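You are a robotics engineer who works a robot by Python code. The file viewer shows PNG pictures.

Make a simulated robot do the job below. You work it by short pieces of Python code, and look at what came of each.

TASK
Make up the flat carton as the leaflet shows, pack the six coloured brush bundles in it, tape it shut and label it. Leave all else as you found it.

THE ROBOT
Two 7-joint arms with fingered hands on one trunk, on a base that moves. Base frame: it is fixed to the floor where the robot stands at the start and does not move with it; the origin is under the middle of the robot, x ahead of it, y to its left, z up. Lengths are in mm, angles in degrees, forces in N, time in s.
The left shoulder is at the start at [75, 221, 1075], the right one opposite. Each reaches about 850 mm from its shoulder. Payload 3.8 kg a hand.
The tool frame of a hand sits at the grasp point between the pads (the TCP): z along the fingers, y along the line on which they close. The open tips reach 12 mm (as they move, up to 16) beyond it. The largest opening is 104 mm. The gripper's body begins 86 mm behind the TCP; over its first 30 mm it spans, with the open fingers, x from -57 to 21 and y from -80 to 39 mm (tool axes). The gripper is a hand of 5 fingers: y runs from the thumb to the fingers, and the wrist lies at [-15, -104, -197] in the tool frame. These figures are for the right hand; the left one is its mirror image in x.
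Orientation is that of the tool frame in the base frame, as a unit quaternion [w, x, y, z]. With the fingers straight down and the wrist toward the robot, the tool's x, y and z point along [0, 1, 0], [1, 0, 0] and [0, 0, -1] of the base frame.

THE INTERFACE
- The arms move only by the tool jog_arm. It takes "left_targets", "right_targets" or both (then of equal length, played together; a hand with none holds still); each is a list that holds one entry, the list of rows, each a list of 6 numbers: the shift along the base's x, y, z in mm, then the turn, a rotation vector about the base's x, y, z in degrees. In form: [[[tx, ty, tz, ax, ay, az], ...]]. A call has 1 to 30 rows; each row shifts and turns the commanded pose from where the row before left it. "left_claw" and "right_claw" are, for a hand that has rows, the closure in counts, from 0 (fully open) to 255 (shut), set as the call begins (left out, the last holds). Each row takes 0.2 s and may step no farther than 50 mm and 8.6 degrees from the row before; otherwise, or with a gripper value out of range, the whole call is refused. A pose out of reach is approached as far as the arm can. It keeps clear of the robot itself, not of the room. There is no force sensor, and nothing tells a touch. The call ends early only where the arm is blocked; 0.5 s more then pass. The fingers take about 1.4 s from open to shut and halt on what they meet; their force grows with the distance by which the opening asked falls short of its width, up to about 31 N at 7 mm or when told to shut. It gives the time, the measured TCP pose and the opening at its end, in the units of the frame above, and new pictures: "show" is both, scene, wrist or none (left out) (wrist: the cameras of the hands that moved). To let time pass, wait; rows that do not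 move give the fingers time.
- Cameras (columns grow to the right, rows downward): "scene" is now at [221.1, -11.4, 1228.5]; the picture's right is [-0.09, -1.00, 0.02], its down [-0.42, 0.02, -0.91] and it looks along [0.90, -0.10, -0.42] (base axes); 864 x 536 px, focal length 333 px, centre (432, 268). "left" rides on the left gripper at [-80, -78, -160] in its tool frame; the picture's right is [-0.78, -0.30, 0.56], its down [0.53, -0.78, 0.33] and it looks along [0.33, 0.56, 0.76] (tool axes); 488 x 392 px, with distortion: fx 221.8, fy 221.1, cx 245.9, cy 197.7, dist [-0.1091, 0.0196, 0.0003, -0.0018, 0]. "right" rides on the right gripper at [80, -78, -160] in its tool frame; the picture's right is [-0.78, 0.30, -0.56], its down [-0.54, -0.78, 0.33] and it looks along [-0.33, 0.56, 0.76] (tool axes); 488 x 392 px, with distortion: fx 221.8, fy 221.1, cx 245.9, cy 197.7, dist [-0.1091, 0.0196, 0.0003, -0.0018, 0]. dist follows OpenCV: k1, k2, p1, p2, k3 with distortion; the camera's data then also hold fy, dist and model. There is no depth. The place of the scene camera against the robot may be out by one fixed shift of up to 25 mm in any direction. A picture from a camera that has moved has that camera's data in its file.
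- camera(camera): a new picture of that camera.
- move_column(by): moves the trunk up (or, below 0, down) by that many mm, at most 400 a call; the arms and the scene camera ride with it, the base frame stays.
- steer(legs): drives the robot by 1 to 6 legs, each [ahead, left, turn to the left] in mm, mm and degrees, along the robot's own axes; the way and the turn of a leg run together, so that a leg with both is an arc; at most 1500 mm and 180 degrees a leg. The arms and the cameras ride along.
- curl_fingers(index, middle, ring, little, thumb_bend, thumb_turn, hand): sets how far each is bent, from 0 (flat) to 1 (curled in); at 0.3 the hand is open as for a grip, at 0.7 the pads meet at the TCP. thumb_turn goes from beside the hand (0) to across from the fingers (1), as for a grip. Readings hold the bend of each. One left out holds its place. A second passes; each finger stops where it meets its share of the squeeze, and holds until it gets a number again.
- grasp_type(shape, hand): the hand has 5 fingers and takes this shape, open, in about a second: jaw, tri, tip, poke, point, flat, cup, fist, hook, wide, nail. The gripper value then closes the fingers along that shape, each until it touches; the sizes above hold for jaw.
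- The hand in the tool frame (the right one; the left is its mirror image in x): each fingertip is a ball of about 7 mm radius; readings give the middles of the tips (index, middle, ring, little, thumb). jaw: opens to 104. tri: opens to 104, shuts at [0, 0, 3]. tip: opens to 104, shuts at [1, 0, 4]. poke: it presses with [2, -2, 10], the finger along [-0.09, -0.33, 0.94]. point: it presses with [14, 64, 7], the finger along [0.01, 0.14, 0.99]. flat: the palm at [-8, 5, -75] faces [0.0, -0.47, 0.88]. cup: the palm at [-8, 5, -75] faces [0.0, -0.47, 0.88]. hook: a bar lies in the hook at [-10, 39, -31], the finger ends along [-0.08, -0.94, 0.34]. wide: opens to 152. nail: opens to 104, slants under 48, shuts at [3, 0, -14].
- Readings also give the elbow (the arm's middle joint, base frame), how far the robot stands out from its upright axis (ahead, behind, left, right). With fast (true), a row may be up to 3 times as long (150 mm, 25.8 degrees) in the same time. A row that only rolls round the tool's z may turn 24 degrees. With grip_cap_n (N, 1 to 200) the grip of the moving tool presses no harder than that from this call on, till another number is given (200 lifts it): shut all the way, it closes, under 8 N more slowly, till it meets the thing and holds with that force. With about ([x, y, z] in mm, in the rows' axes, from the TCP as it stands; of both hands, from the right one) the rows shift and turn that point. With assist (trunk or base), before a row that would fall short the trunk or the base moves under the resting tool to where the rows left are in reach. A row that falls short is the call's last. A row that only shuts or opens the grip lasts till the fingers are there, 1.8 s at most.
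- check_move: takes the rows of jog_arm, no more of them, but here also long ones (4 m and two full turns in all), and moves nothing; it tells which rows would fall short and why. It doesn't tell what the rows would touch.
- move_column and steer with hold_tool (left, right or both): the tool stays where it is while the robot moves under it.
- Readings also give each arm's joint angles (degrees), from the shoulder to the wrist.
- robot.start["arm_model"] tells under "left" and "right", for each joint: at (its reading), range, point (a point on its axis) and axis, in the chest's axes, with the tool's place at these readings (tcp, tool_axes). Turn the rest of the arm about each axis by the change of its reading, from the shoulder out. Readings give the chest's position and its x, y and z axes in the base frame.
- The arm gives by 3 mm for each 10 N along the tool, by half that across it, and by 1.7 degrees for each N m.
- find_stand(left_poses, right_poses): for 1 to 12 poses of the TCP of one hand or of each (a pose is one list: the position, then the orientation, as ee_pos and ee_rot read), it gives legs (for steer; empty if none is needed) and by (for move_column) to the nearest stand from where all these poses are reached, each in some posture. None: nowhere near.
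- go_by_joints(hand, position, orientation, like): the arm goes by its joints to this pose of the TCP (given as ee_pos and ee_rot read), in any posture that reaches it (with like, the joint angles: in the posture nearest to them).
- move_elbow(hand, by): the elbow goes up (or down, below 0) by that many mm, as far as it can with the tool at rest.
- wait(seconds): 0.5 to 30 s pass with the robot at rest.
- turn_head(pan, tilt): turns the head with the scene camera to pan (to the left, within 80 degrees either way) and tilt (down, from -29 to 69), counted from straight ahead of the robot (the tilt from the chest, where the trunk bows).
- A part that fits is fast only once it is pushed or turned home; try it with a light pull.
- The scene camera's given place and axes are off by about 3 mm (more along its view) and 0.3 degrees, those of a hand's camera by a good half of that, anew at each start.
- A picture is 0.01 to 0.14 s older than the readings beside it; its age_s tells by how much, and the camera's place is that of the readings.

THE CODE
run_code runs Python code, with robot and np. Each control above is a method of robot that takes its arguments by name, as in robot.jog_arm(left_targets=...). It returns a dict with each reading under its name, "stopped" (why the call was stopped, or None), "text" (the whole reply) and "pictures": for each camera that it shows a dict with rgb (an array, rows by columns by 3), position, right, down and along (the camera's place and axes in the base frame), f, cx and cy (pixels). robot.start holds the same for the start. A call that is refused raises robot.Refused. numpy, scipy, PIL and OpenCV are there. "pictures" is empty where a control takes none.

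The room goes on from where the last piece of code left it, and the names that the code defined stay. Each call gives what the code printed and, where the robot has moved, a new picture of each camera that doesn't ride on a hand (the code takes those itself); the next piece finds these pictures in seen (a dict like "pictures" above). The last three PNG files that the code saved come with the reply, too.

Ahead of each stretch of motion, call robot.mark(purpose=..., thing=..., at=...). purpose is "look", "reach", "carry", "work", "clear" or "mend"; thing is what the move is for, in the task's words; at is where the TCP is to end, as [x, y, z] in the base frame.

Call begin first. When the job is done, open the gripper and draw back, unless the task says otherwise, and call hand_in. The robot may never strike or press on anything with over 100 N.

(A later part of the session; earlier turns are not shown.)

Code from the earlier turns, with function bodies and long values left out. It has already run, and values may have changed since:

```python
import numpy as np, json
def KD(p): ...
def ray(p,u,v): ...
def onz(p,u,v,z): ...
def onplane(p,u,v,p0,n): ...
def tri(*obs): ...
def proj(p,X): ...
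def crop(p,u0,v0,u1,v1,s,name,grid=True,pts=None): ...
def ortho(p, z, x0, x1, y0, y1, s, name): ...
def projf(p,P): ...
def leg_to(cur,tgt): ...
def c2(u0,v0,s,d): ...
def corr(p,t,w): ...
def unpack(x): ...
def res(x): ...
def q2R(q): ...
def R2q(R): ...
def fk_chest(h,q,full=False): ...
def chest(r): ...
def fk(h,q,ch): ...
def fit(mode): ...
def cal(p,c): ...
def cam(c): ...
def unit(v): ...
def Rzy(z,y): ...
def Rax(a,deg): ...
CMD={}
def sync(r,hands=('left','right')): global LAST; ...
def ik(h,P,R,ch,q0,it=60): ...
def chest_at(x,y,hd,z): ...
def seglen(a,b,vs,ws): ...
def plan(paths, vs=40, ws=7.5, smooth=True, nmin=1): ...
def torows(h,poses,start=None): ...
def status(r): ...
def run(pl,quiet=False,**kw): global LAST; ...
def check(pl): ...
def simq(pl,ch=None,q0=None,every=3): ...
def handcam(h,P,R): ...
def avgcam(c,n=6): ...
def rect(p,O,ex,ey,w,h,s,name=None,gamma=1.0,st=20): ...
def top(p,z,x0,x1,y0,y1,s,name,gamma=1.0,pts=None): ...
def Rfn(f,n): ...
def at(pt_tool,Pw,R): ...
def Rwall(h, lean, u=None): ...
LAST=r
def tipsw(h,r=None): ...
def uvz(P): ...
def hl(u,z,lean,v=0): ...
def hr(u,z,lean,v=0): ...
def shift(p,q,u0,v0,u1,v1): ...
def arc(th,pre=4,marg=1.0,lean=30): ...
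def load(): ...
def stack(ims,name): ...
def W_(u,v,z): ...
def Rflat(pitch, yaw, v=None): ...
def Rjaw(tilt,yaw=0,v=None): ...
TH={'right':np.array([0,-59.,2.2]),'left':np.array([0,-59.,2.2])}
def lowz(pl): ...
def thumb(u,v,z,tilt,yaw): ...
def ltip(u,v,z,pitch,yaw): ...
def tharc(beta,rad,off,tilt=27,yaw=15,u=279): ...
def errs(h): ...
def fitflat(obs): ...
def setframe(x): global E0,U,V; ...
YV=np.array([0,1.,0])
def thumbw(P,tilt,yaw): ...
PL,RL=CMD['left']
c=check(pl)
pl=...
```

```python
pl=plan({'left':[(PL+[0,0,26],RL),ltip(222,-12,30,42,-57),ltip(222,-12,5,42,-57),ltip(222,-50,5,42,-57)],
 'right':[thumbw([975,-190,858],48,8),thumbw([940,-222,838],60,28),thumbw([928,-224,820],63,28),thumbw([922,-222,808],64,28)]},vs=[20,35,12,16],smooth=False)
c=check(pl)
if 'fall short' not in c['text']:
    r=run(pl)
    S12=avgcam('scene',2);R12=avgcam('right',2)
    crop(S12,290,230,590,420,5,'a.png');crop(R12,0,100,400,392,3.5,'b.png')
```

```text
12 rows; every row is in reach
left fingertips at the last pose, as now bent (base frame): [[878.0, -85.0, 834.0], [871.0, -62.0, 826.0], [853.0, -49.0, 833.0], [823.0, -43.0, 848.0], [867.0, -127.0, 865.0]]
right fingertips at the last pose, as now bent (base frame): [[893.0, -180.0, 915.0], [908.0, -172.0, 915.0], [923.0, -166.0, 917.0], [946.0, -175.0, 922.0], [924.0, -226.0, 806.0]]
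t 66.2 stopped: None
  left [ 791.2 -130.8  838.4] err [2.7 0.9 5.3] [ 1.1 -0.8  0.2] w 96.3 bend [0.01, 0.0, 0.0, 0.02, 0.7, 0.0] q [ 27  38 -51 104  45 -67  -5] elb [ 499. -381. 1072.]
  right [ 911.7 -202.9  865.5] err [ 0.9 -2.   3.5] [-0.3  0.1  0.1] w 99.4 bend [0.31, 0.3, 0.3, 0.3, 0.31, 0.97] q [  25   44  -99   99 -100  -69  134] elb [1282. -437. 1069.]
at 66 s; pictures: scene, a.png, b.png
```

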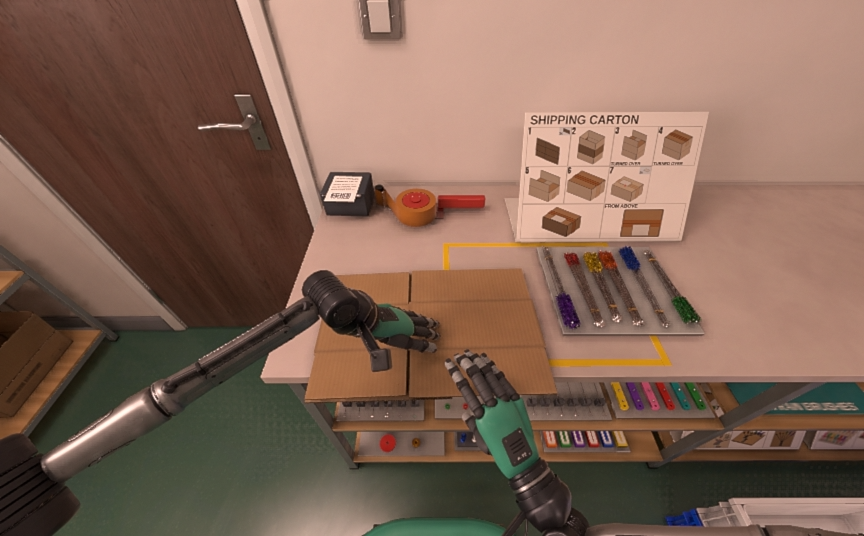

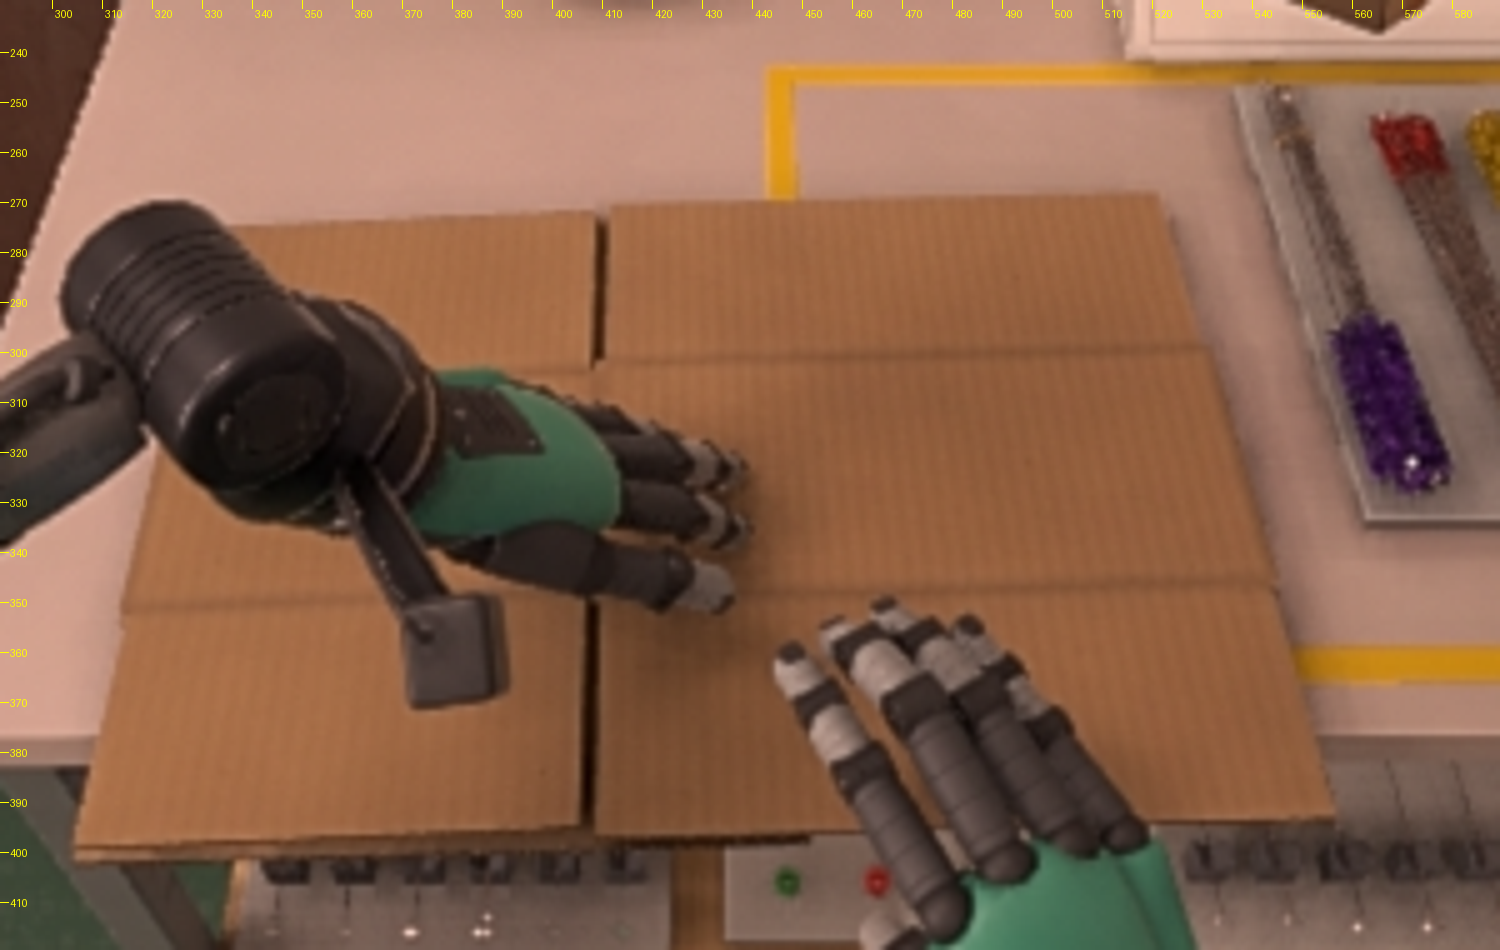

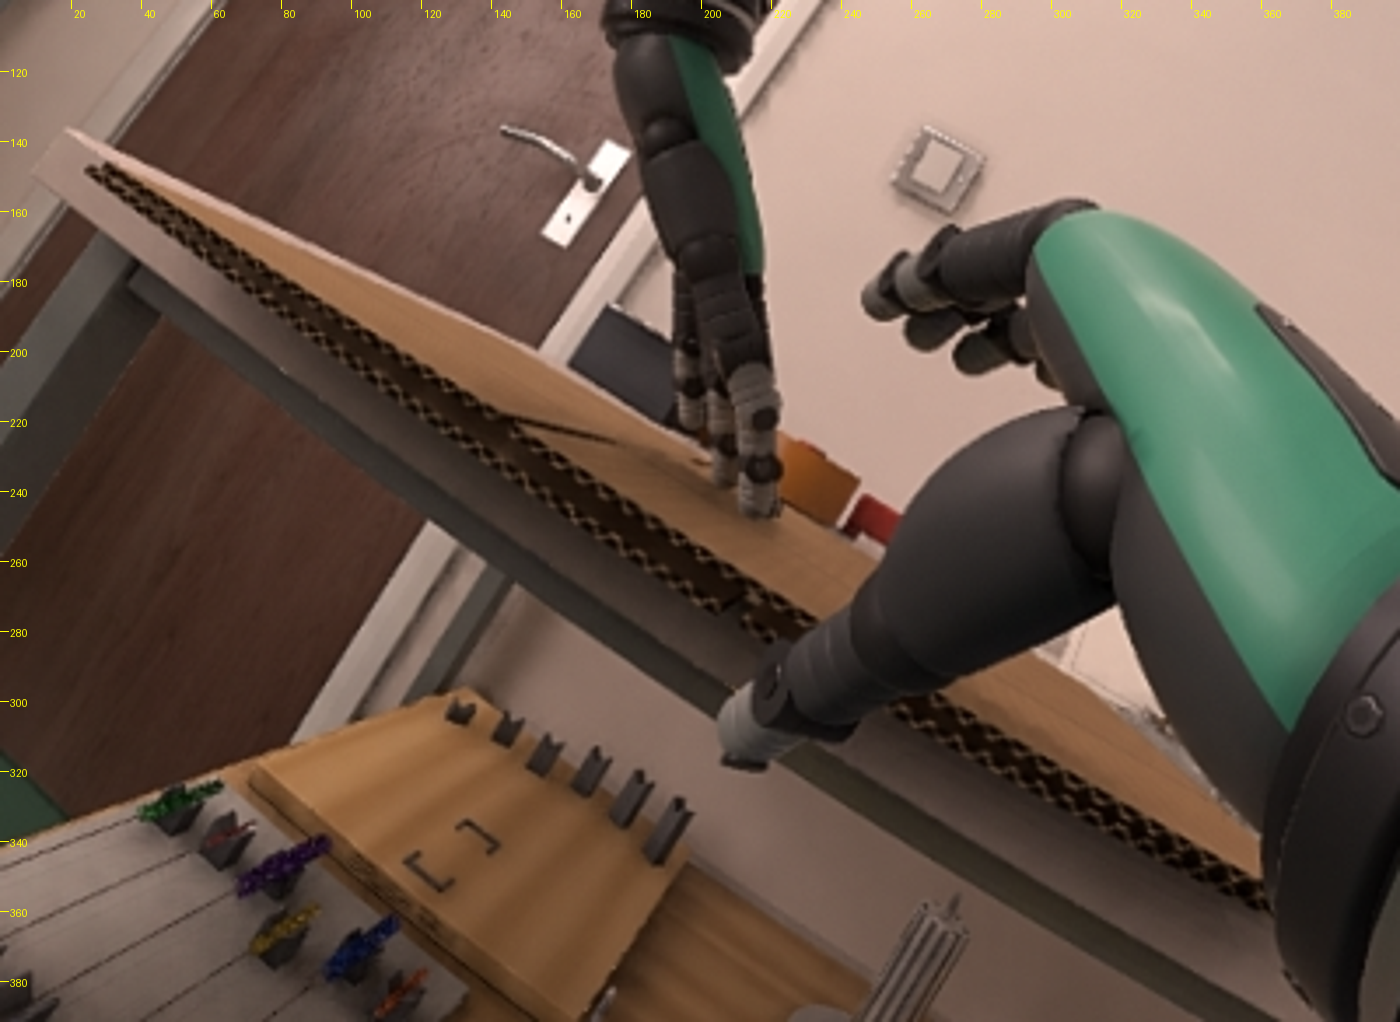

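```python
o=c2(290,230,5,dict(fsi=(599,362),nsi=(592,604),T2c=(595,832),T1c=(583,824),NR=(1336,817),FR=(1158,193),rnn=(1281,588),rfn=(1211,346),lnn=(120,612)))
x=fitflat([(S12,n,np.array(uv)) for n,uv in o.items()])
setframe(x)
print('B1 corner',uvz(onz(S12,451.7,398,821)),uvz(tri((S12,451.7,398),(R12,204.5,274.5))[0]),'slot',uvz(tri((S12,*o['T2c']),(R12,146,220))[0]),'thumb',uvz(tipsw('right'))[4],uvz(tipsw('left')))
HV,HZ=-56,11.5
YAWOFF=-x[2]
def tharc(beta,rad,off,tilt,yaw,u):
    b=np.radians(beta);d=np.array([-np.cos(b),np.sin(b)]);n=np.array([np.sin(b),np.cos(b)])
    p=np.array([HV,HZ])+rad*d-off*n
    return thumb(u,p[0],p[1],tilt,yaw)
robot.mark(purpose="work",thing="flat carton",at=[905,-165,895])
pl=plan({'right':[thumb(271,-133,-17,64,26),tharc(0,77,15,64,26,271),tharc(15,77,13,64,26,271)]},vs=[15,10,8],smooth=False)
c=check(pl)
if 'fall short' not in c['text']:
    r=run(pl)
    print(uvz(tipsw('right'))[4],errs('right'),r['right_fingertips'][4])
    S=avgcam('scene',2);R=avgcam('right',2)
    crop(S,290,230,590,420,5,'a.png');crop(R,0,100,400,392,3.5,'b.png')
```

```text
fit [645.1 -50.7  -0.2] [ 0.1 -0.3  0.2 -1.1  0.2  0.8 -0.9  0.7  0.6 -0.   0.4  0.1 -0.3 -1.1  0.1  0.4 -0.3 -0.1]
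B1 corner [[ 256.8 -145.     0. ]] [[ 256.9 -145.     0. ]] slot [[ 182.6 -144.4   12.1]] thumb [ 278.7 -173.6   -9.9] [[232.1 -32.3  19.3]
 [232.1  -4.1  17.6]
 [209.3   5.8  18.8]
 [179.3  10.2  34.8]
 [223.8 -73.5  51. ]]
7 rows; every row is in reach
right fingertips at the last pose, as now bent (base frame): [[889.0, -143.0, 949.0], [904.0, -134.0, 949.0], [920.0, -129.0, 951.0], [942.0, -139.0, 957.0], [918.0, -187.0, 842.0]]
t 68.1 stopped: None
  left [ 793.6 -128.   841.8] err [5.1 3.7 8.7] [ 2.  -2.   0.1] w 0.1 bend [0.0, 0.0, 0.0, 0.02, 0.7, 0.0] q [ 27  39 -51 105  45 -65  -5] elb [ 494. -380. 1070.]
  right [ 906.4 -165.3  894.8] err [ 1.1 -1.6  0.9] [0.2 0.  0.2] w 95.8 bend [0.31, 0.3, 0.3, 0.3, 0.34, 0.97] q [ 28  44 -96 103 -94 -66 130] elb [1283. -424. 1077.]
[ 272.9 -138.1   17.4] (array([ 1.1, -1.6,  0.9]), array([0.2, 0. , 0.2])) [0.7, -62.4, 0.5]
at 69 s; pictures: scene, a.png, b.png
```

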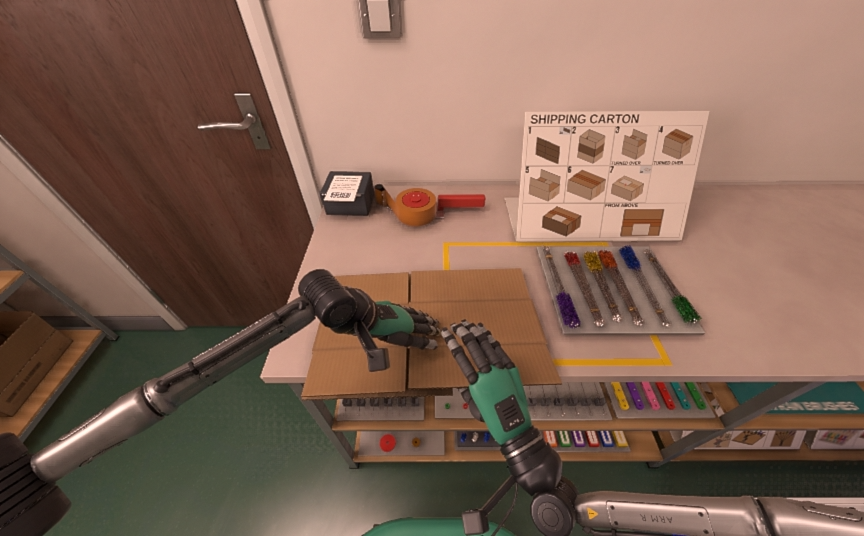

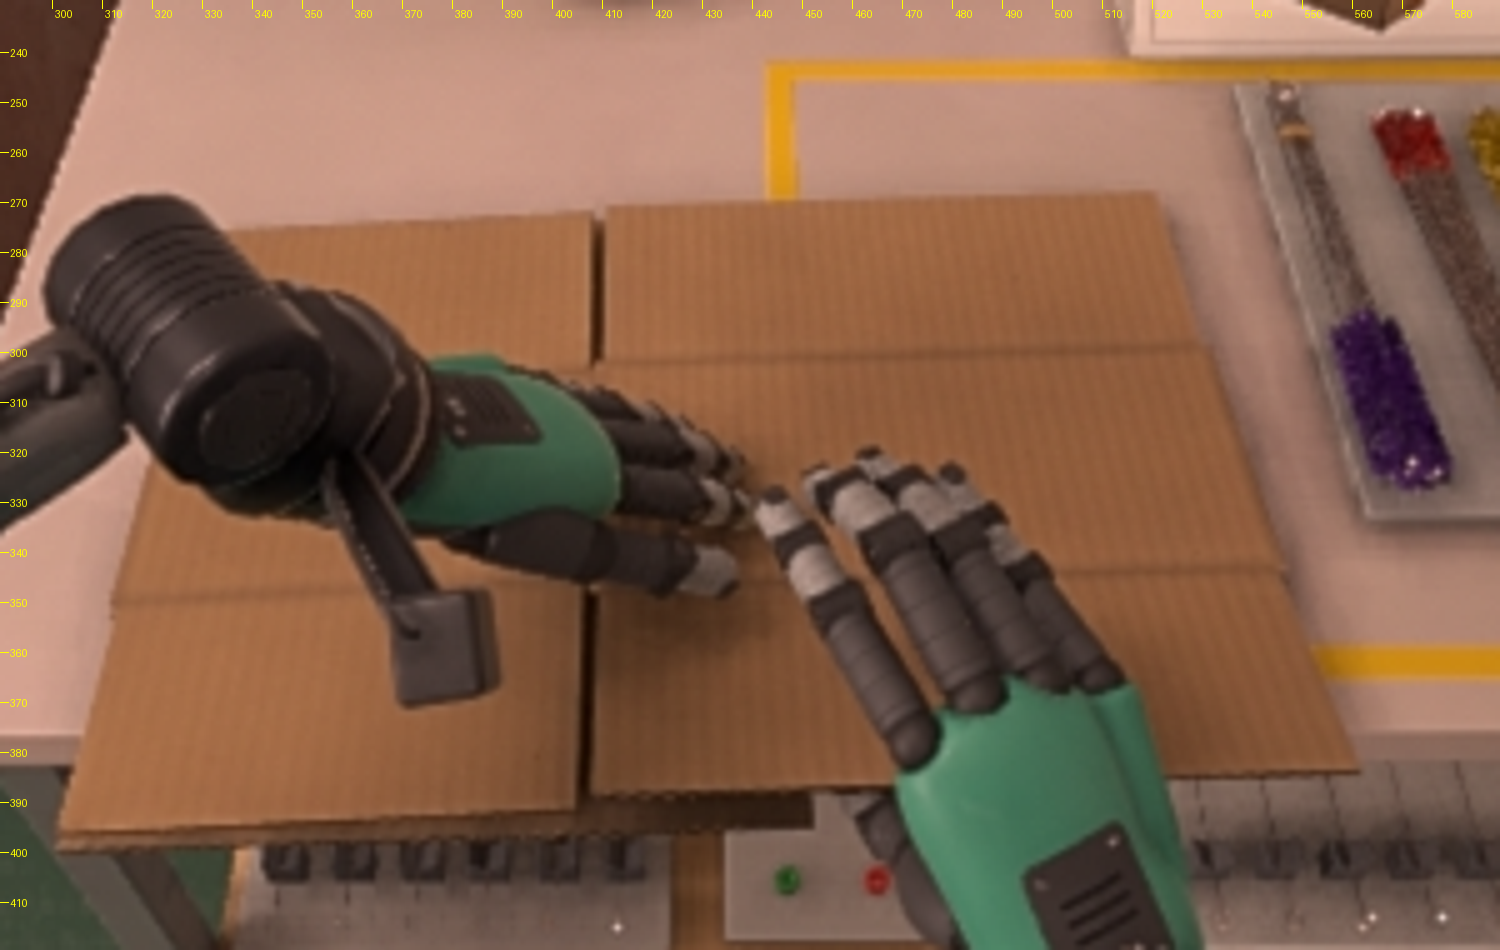

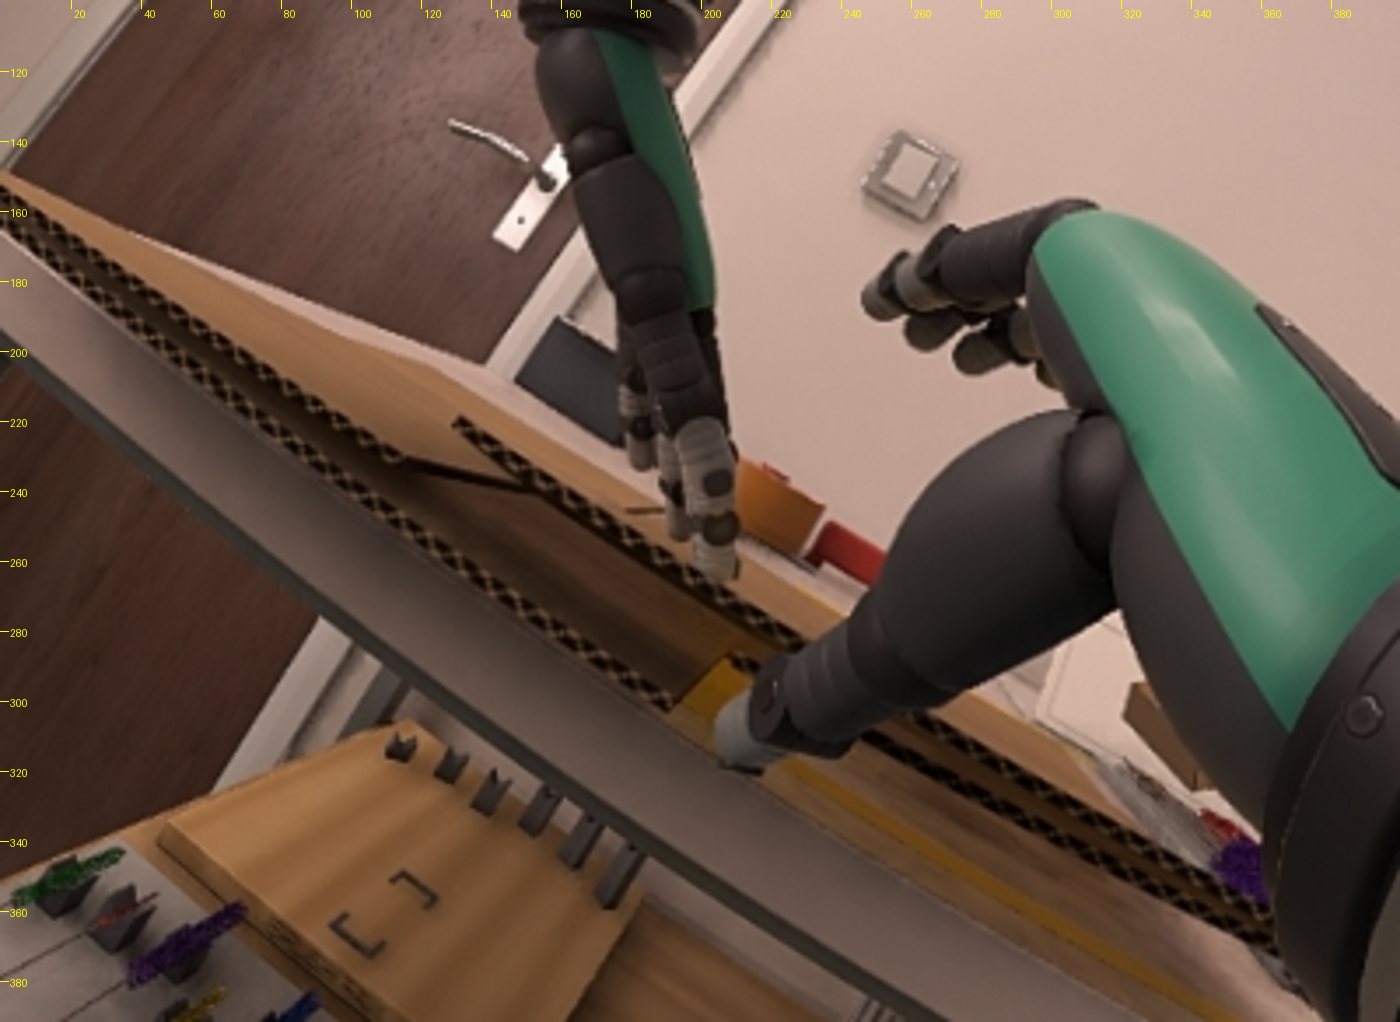

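```python
print('T2c',uvz(tri((S,407.7,388),(R,131,219))[0]),'T1c',uvz(tri((S,404.7,391),(R,115,229.5))[0]),'B1c',uvz(tri((S,452,395),(R,190.5,303))[0]),'nsi',uvz(tri((S,408,346.5),(R,152,239))[0]))
pl=plan({'right':[tharc(20,77,12,63,20,258),tharc(24,77,10,62,14,238)]},vs=9,smooth=False)
r=run(pl)
print(uvz(tipsw('right'))[4],errs('right'),r['right_fingertips'][4])
S=avgcam('scene',2);R=avgcam('right',2)
crop(S,290,230,590,420,5,'a.png');crop(R,0,100,400,392,3.5,'b.png')
```

```text
T2c [[ 184.1 -144.2   43.5]] T1c [[ 178.  -143.6   30.1]] B1c [[ 257.3 -147.7   18.2]] nsi [[178.4 -58.1  22.9]]
t 72.0 stopped: None
  left [ 790.4 -126.2  846. ] err [ 1.9  5.5 12.9] [ 3.4 -2.9  0.9] w 0.1 bend [0.0, 0.02, 0.0, 0.03, 0.7, 0.0] q [ 26  40 -51 106  45 -64  -4] elb [ 490. -383. 1075.]
  right [ 878.4 -160.   907.4] err [ 1.9 -3.2 -0.4] [-0.1 -0.6  0.1] w 93.1 bend [0.31, 0.3, 0.3, 0.3, 0.38, 0.99] q [ 23  35 -90 104 -84 -72 113] elb [1243. -427. 1044.]
[ 245.4 -136.1   30.7] (array([ 1.9, -3.2, -0.4]), array([-0.1, -0.6,  0.1])) [-4.1, -63.1, 0.4]
at 73 s; pictures: scene, a.png, b.png
```

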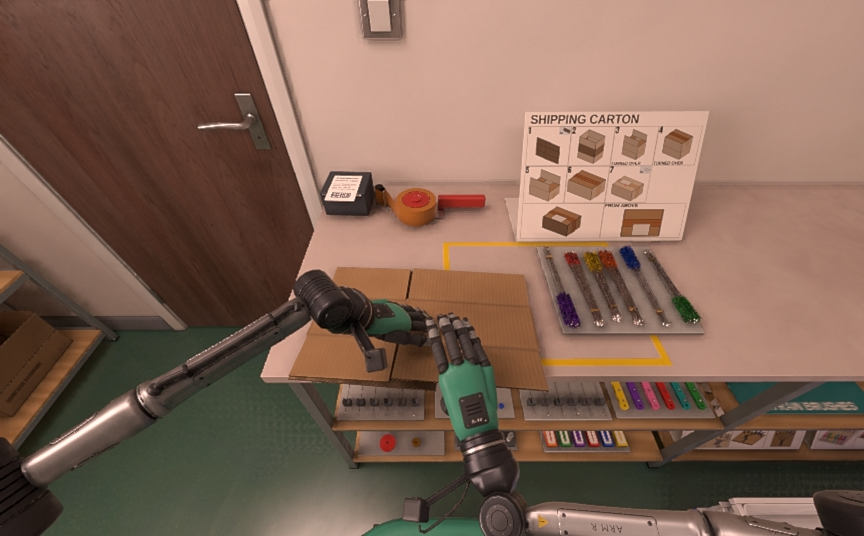

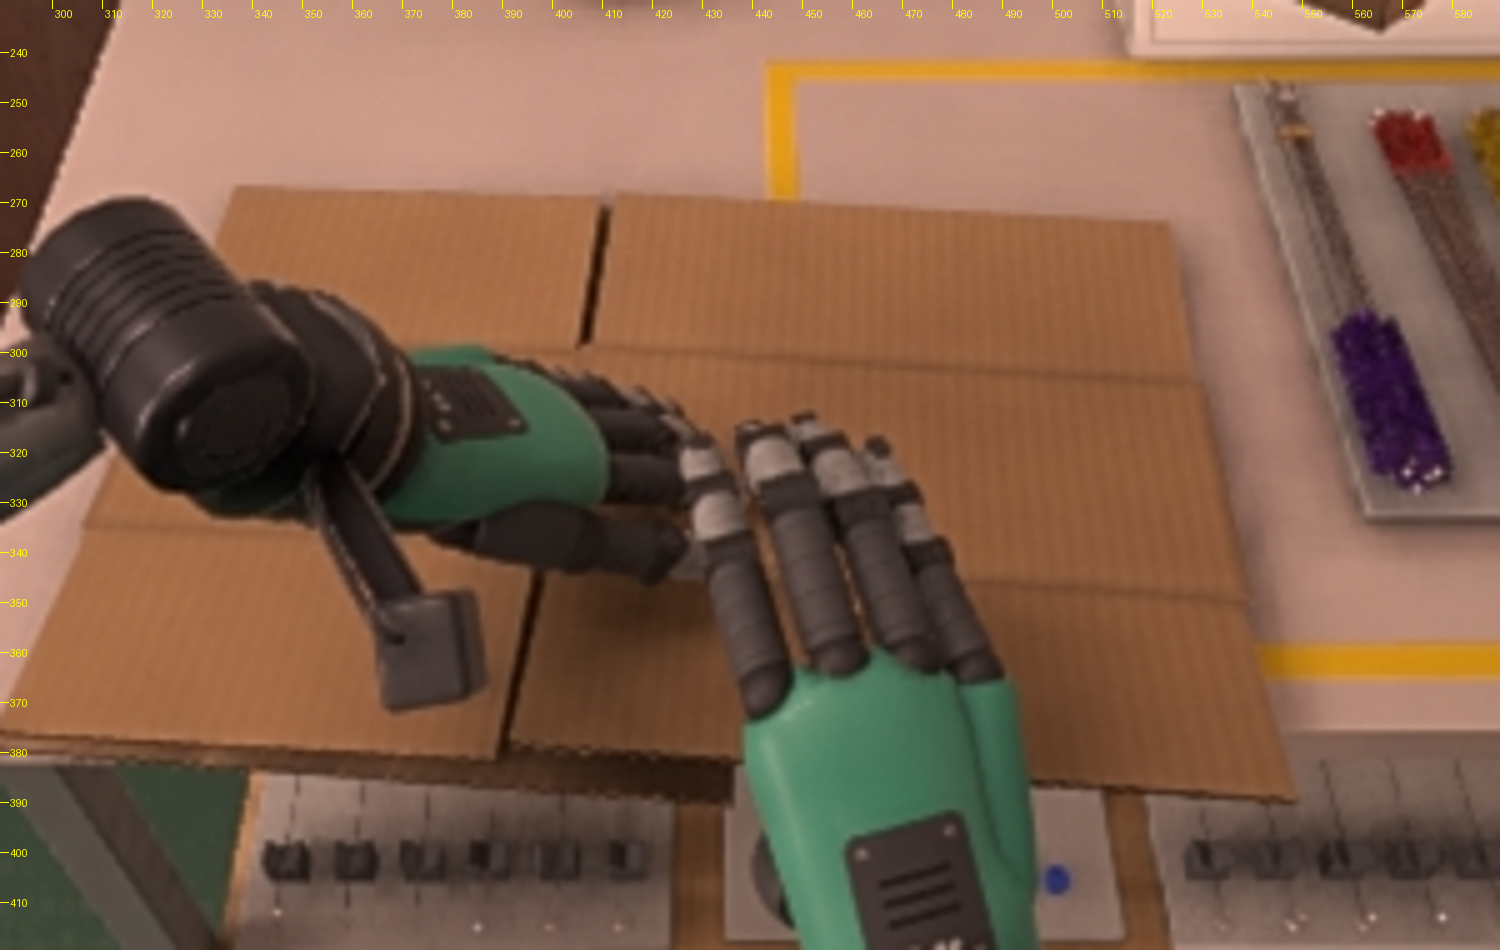

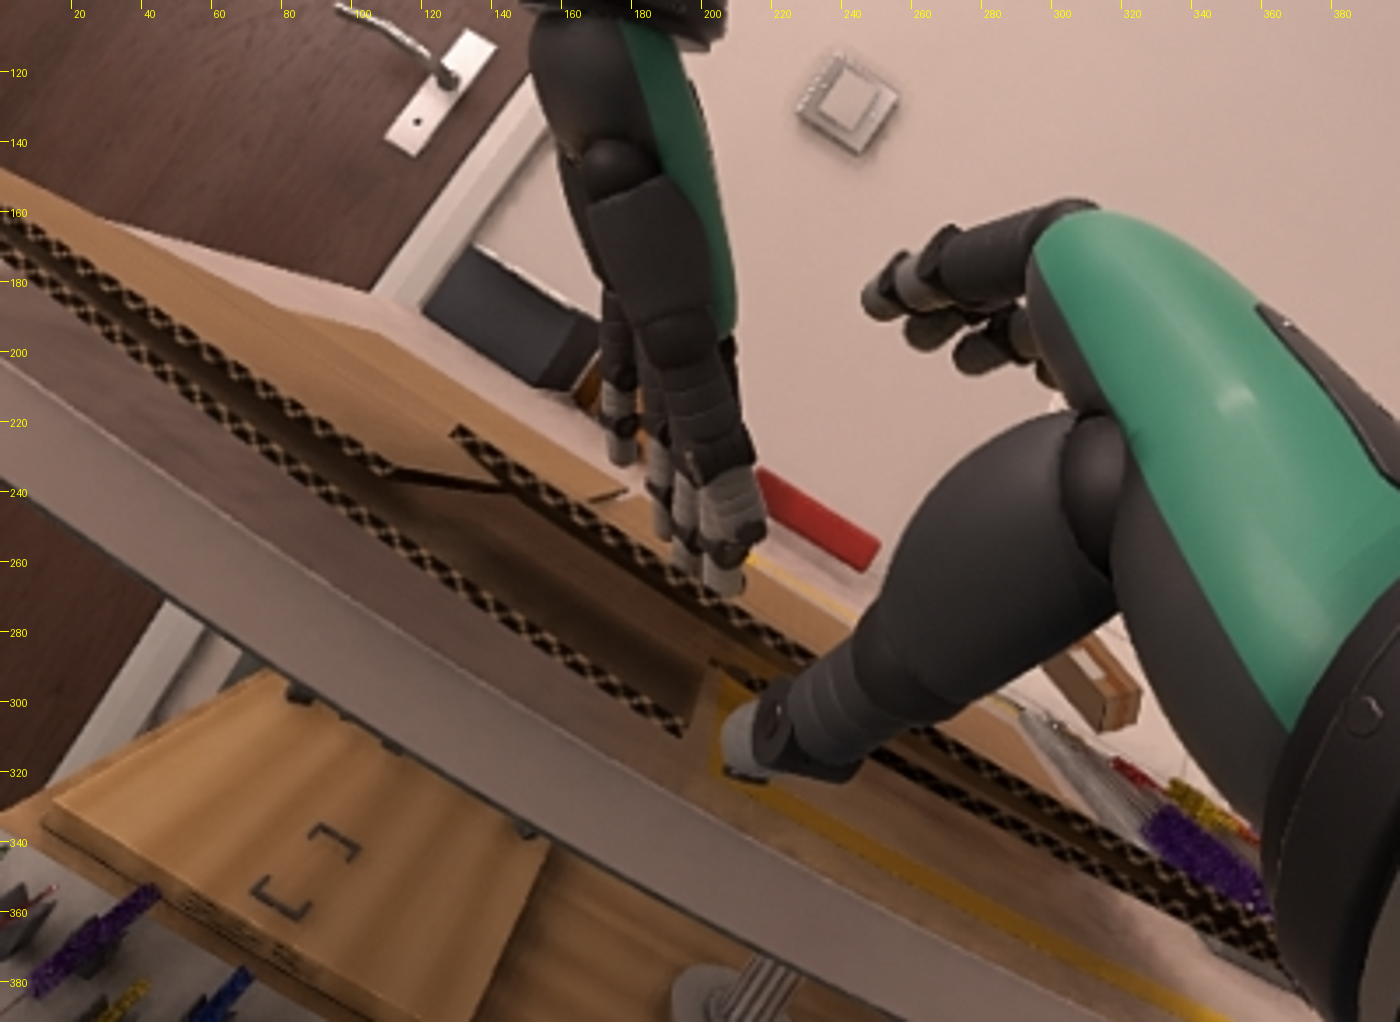

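```python
robot.mark(purpose="mend",thing="flat carton",at=[985,-195,862])
pl=plan({'right':[thumb(246,-135,5,62,14),thumb(250,-138,-15,62,16),thumb(330,-150,-17,62,14)]},vs=[14,14,30],smooth=False)
c=check(pl)
if 'fall short' not in c['text']:
    r=run(pl)
    S=avgcam('scene',2);R=avgcam('right',2)
    crop(S,290,230,590,420,5,'a.png');crop(R,0,100,400,392,3.5,'b.png')
```

```text
7 rows; every row is in reach
right fingertips at the last pose, as now bent (base frame): [[957.0, -151.0, 911.0], [974.0, -146.0, 911.0], [990.0, -144.0, 913.0], [1010.0, -158.0, 919.0], [979.0, -206.0, 805.0]]
t 74.8 stopped: None
  left [ 793.2 -130.6  841. ] err [4.7 1.1 7.9] [ 1.4 -1.7  0. ] w 0.1 bend [0.0, 0.0, 0.0, 0.02, 0.7, 0.0] q [ 27  39 -52 105  46 -66  -5] elb [ 498. -377. 1071.]
  right [ 971.4 -179.7  859.9] err [ 2.9 -3.   2.8] [-0.1  0.   0.4] w 93.8 bend [0.31, 0.3, 0.3, 0.3, 0.36, 0.98] q [ 21  46 -94 100 -92 -75 130] elb [1287. -451. 1070.]
at 75 s; pictures: scene, a.png, b.png
```

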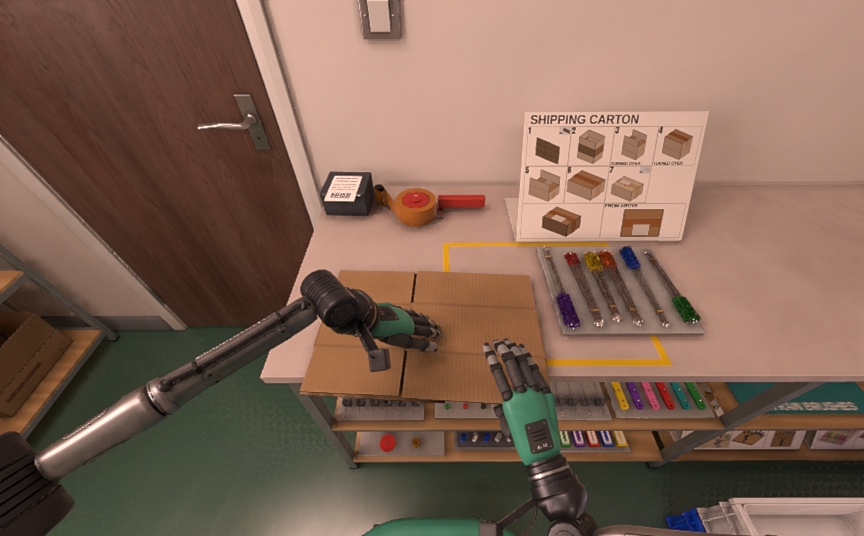

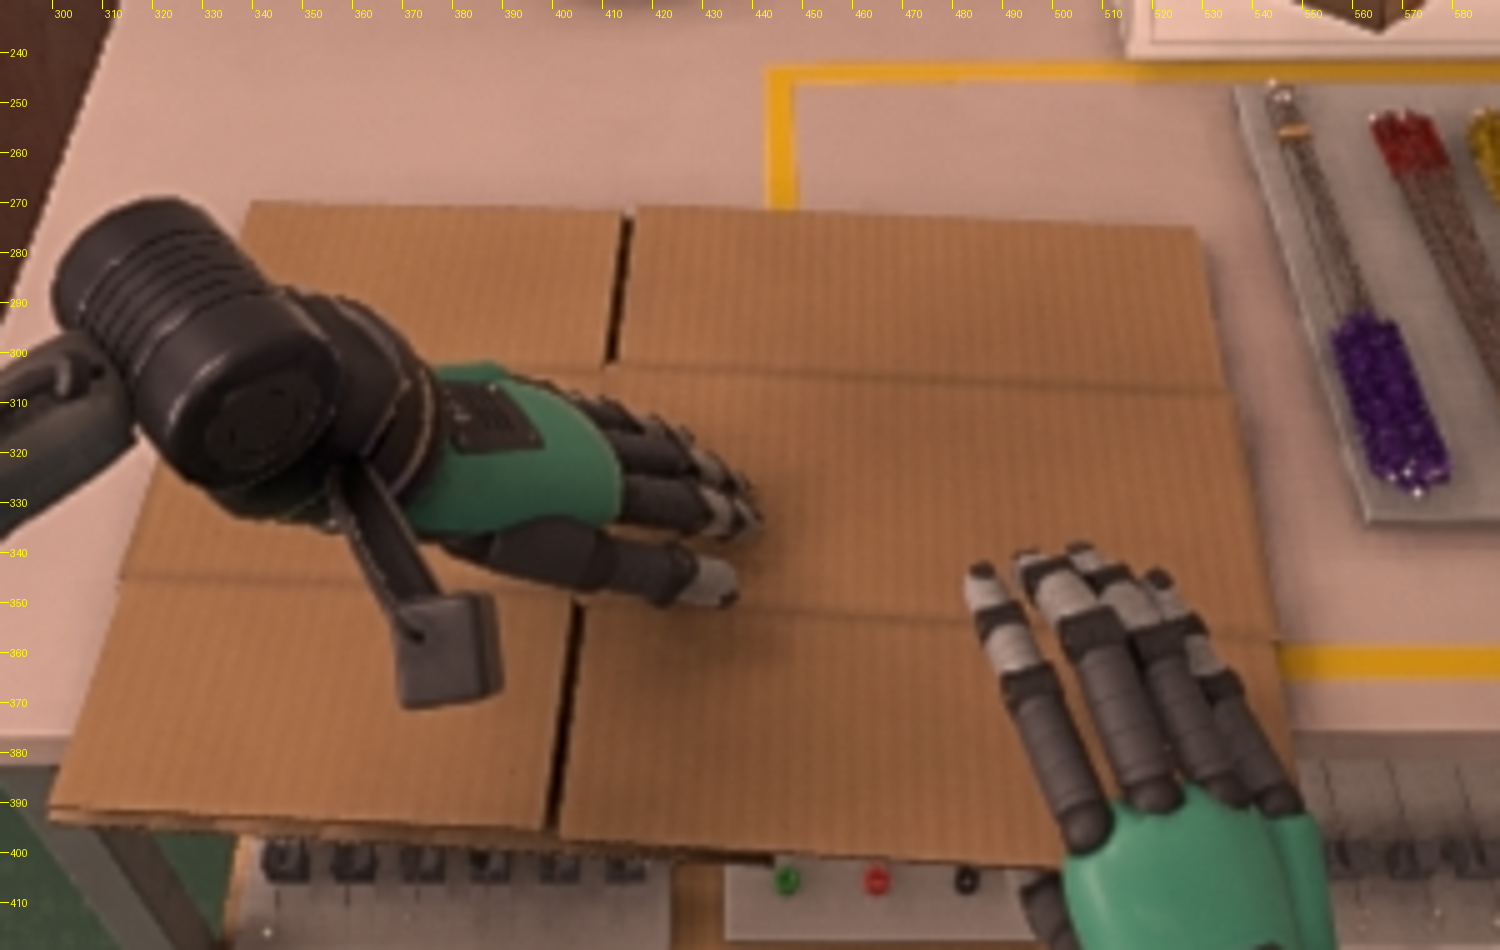

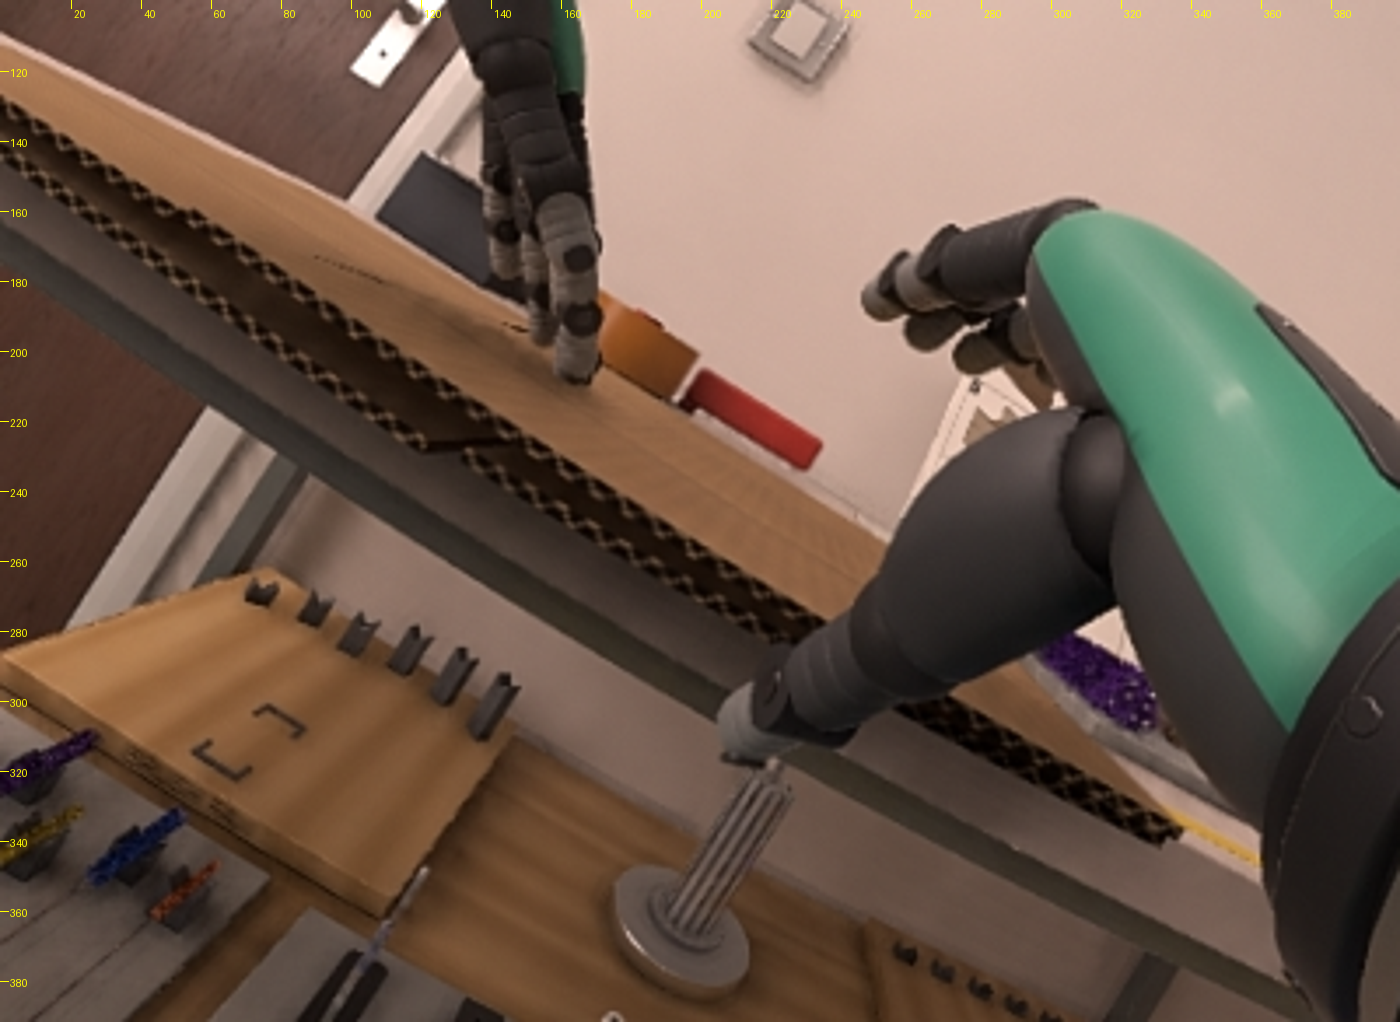

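```python
o=c2(290,230,5,dict(FL=(250,201),fsi=(611,363),nsi=(579,604),T2c=(558,833),T1c=(546,824),FR=(1195,228),rnn=(1280,640),rfn=(1234,394),lnn=(117,582)))
x=fitflat([(S,n,np.array(uv)) for n,uv in o.items()]);setframe(x)
def tedge(xx): return -147.5-(xx-557)*0.0262
print('overhang',[round(tedge(W_(u,-146,0)[0])-W_(u,-146,0)[1],1) for u in (0,220,412)],uvz(tipsw('right'))[4])
def tcp(u,v,z,tilt,yaw=0): return (W_(u,v,z),Rjaw(tilt,yaw))
robot.mark(purpose="work",thing="flat carton",at=[float(a) for a in W_(405,-118,24)])
pl=plan({'right':[tcp(405,-118,34,60,10)]},vs=25)
c=check(pl)
if 'fall short' not in c['text']:
    r=run(pl,quiet=True)
    r=run(plan({'right':[tcp(405,-118,24,60,10)]},nmin=8),right_claw=255)
    print(uvz(tipsw('right')),r['right_fingertips'])
    S=avgcam('scene',2);R=avgcam('right',2)
    crop(S,290,230,590,420,5,'a.png');crop(R,0,60,400,352,3.5,'b.png')
```

```text
fit [645.9 -36.8  -5. ] [ 0.1  0.5 -0.1 -0.2  0.3 -0.8  0.2  1.  -0.7  0.9  0.3  0.3  0.1 -0.6 -0.  -0.5 -0.1 -1. ]
overhang [np.float64(32.8), np.float64(46.3), np.float64(58.1)] [ 344.6 -136.7  -12.2]
3 rows; every row is in reach
right fingertips at the last pose, as now bent (base frame): [[1032.0, -160.0, 908.0], [1049.0, -158.0, 907.0], [1065.0, -159.0, 910.0], [1083.0, -175.0, 917.0], [1044.0, -219.0, 806.0]]
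t 78.4 stopped: None
  left [ 795.  -132.3  840.2] err [ 6.5 -0.6  7.1] [ 1.3 -1.8 -1.1] w 0.1 bend [0.0, 0.0, 0.0, 0.02, 0.7, 0.0] q [ 28  39 -52 105  46 -66  -6] elb [ 496. -379. 1072.]
  right [1040.4 -191.6  849.4] err [ 1.4 -1.7  4.4] [ 0.1 -0.2  0. ] w 43.8 bend [0.58, 0.54, 0.53, 0.53, 0.51, 1.0] q [ 18  51 -92 102 -88 -82 130] elb [1308. -468. 1086.]
[[ 397.9 -106.3   45.8]
 [ 415.1 -101.9   51.8]
 [ 430.2 -100.    54.5]
 [ 447.7 -107.2   61.6]
 [ 407.9 -133.2   -2.2]] [[6.1, 22.4, 3.9], [-11.7, 28.2, 2.1], [-26.9, 30.1, 0.2], [-42.9, 31.1, -12.1], [1.1, -33.3, 3.4]]
at 79 s; pictures: scene, a.png, b.png
```

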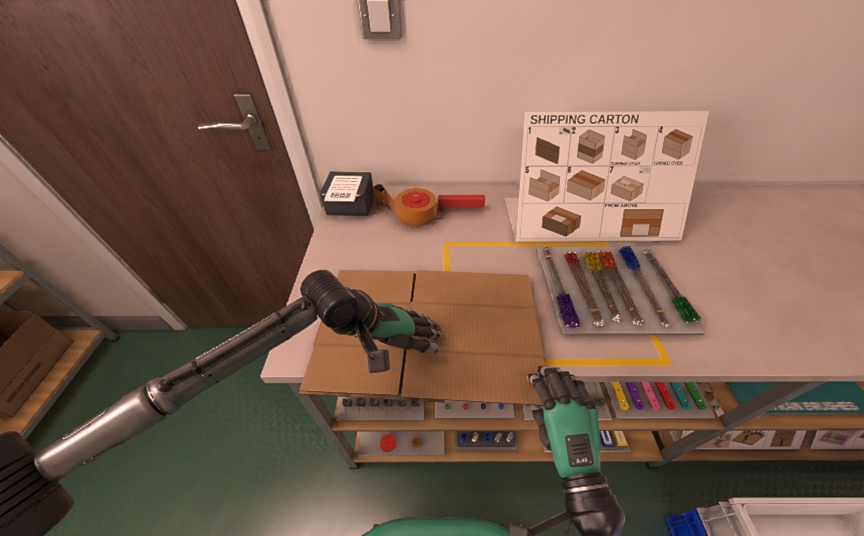

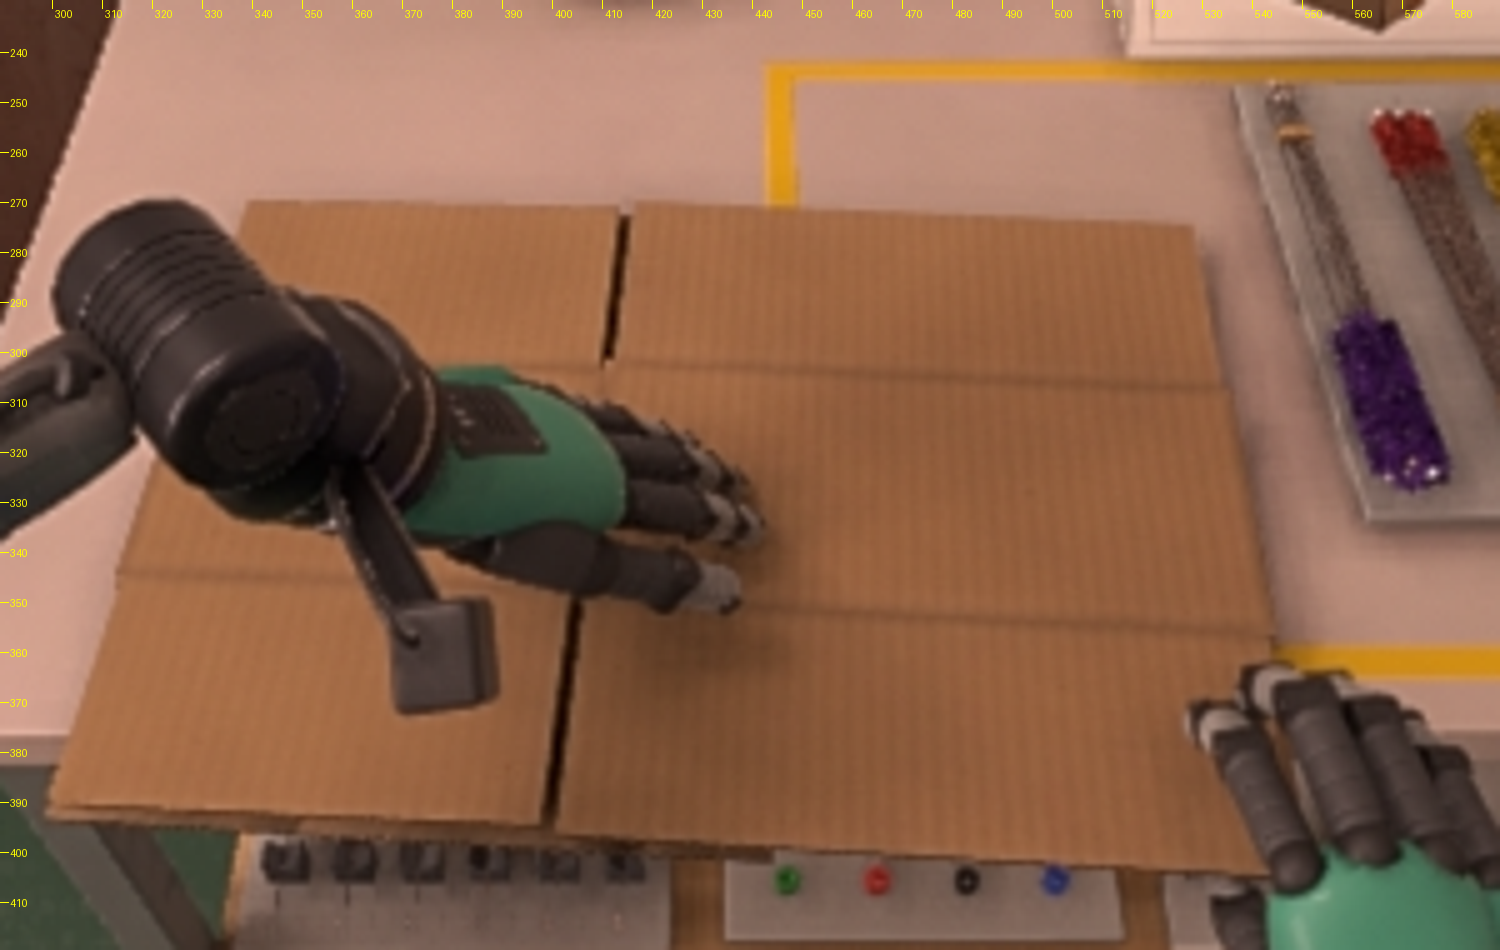

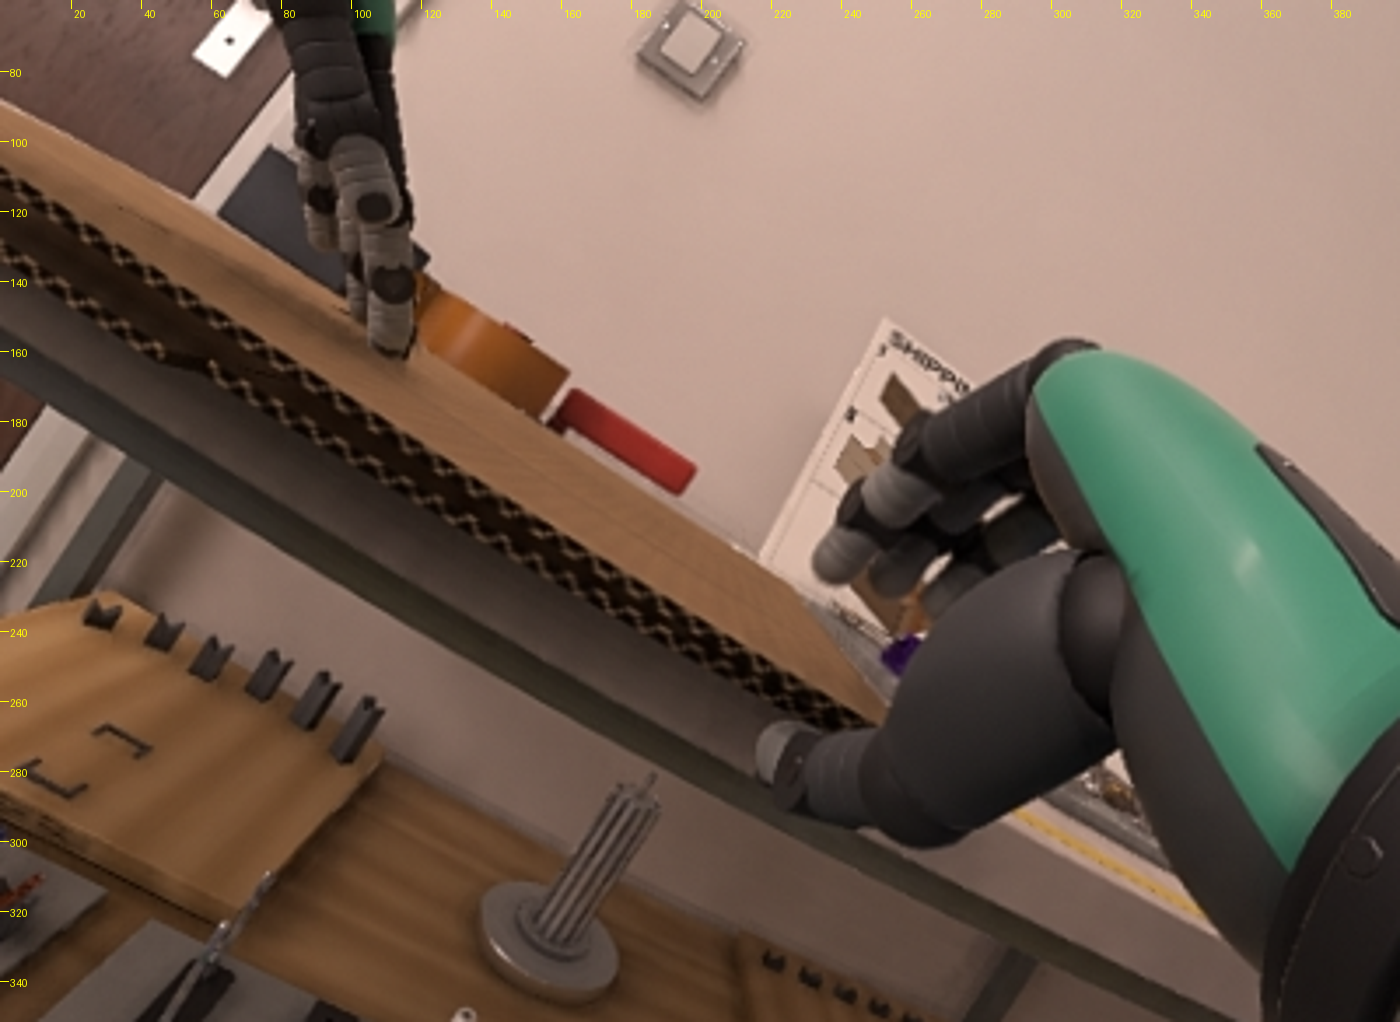

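```python
r=robot.camera(camera='right');print(r['text'][:1500])
LAST=r if 'right_fingertips' in r else LAST
crop(cal(r['pictures']['right'],'R'),0,60,400,352,3,'b.png')
```

```text
taken
at 80 s; pictures: b.png
```

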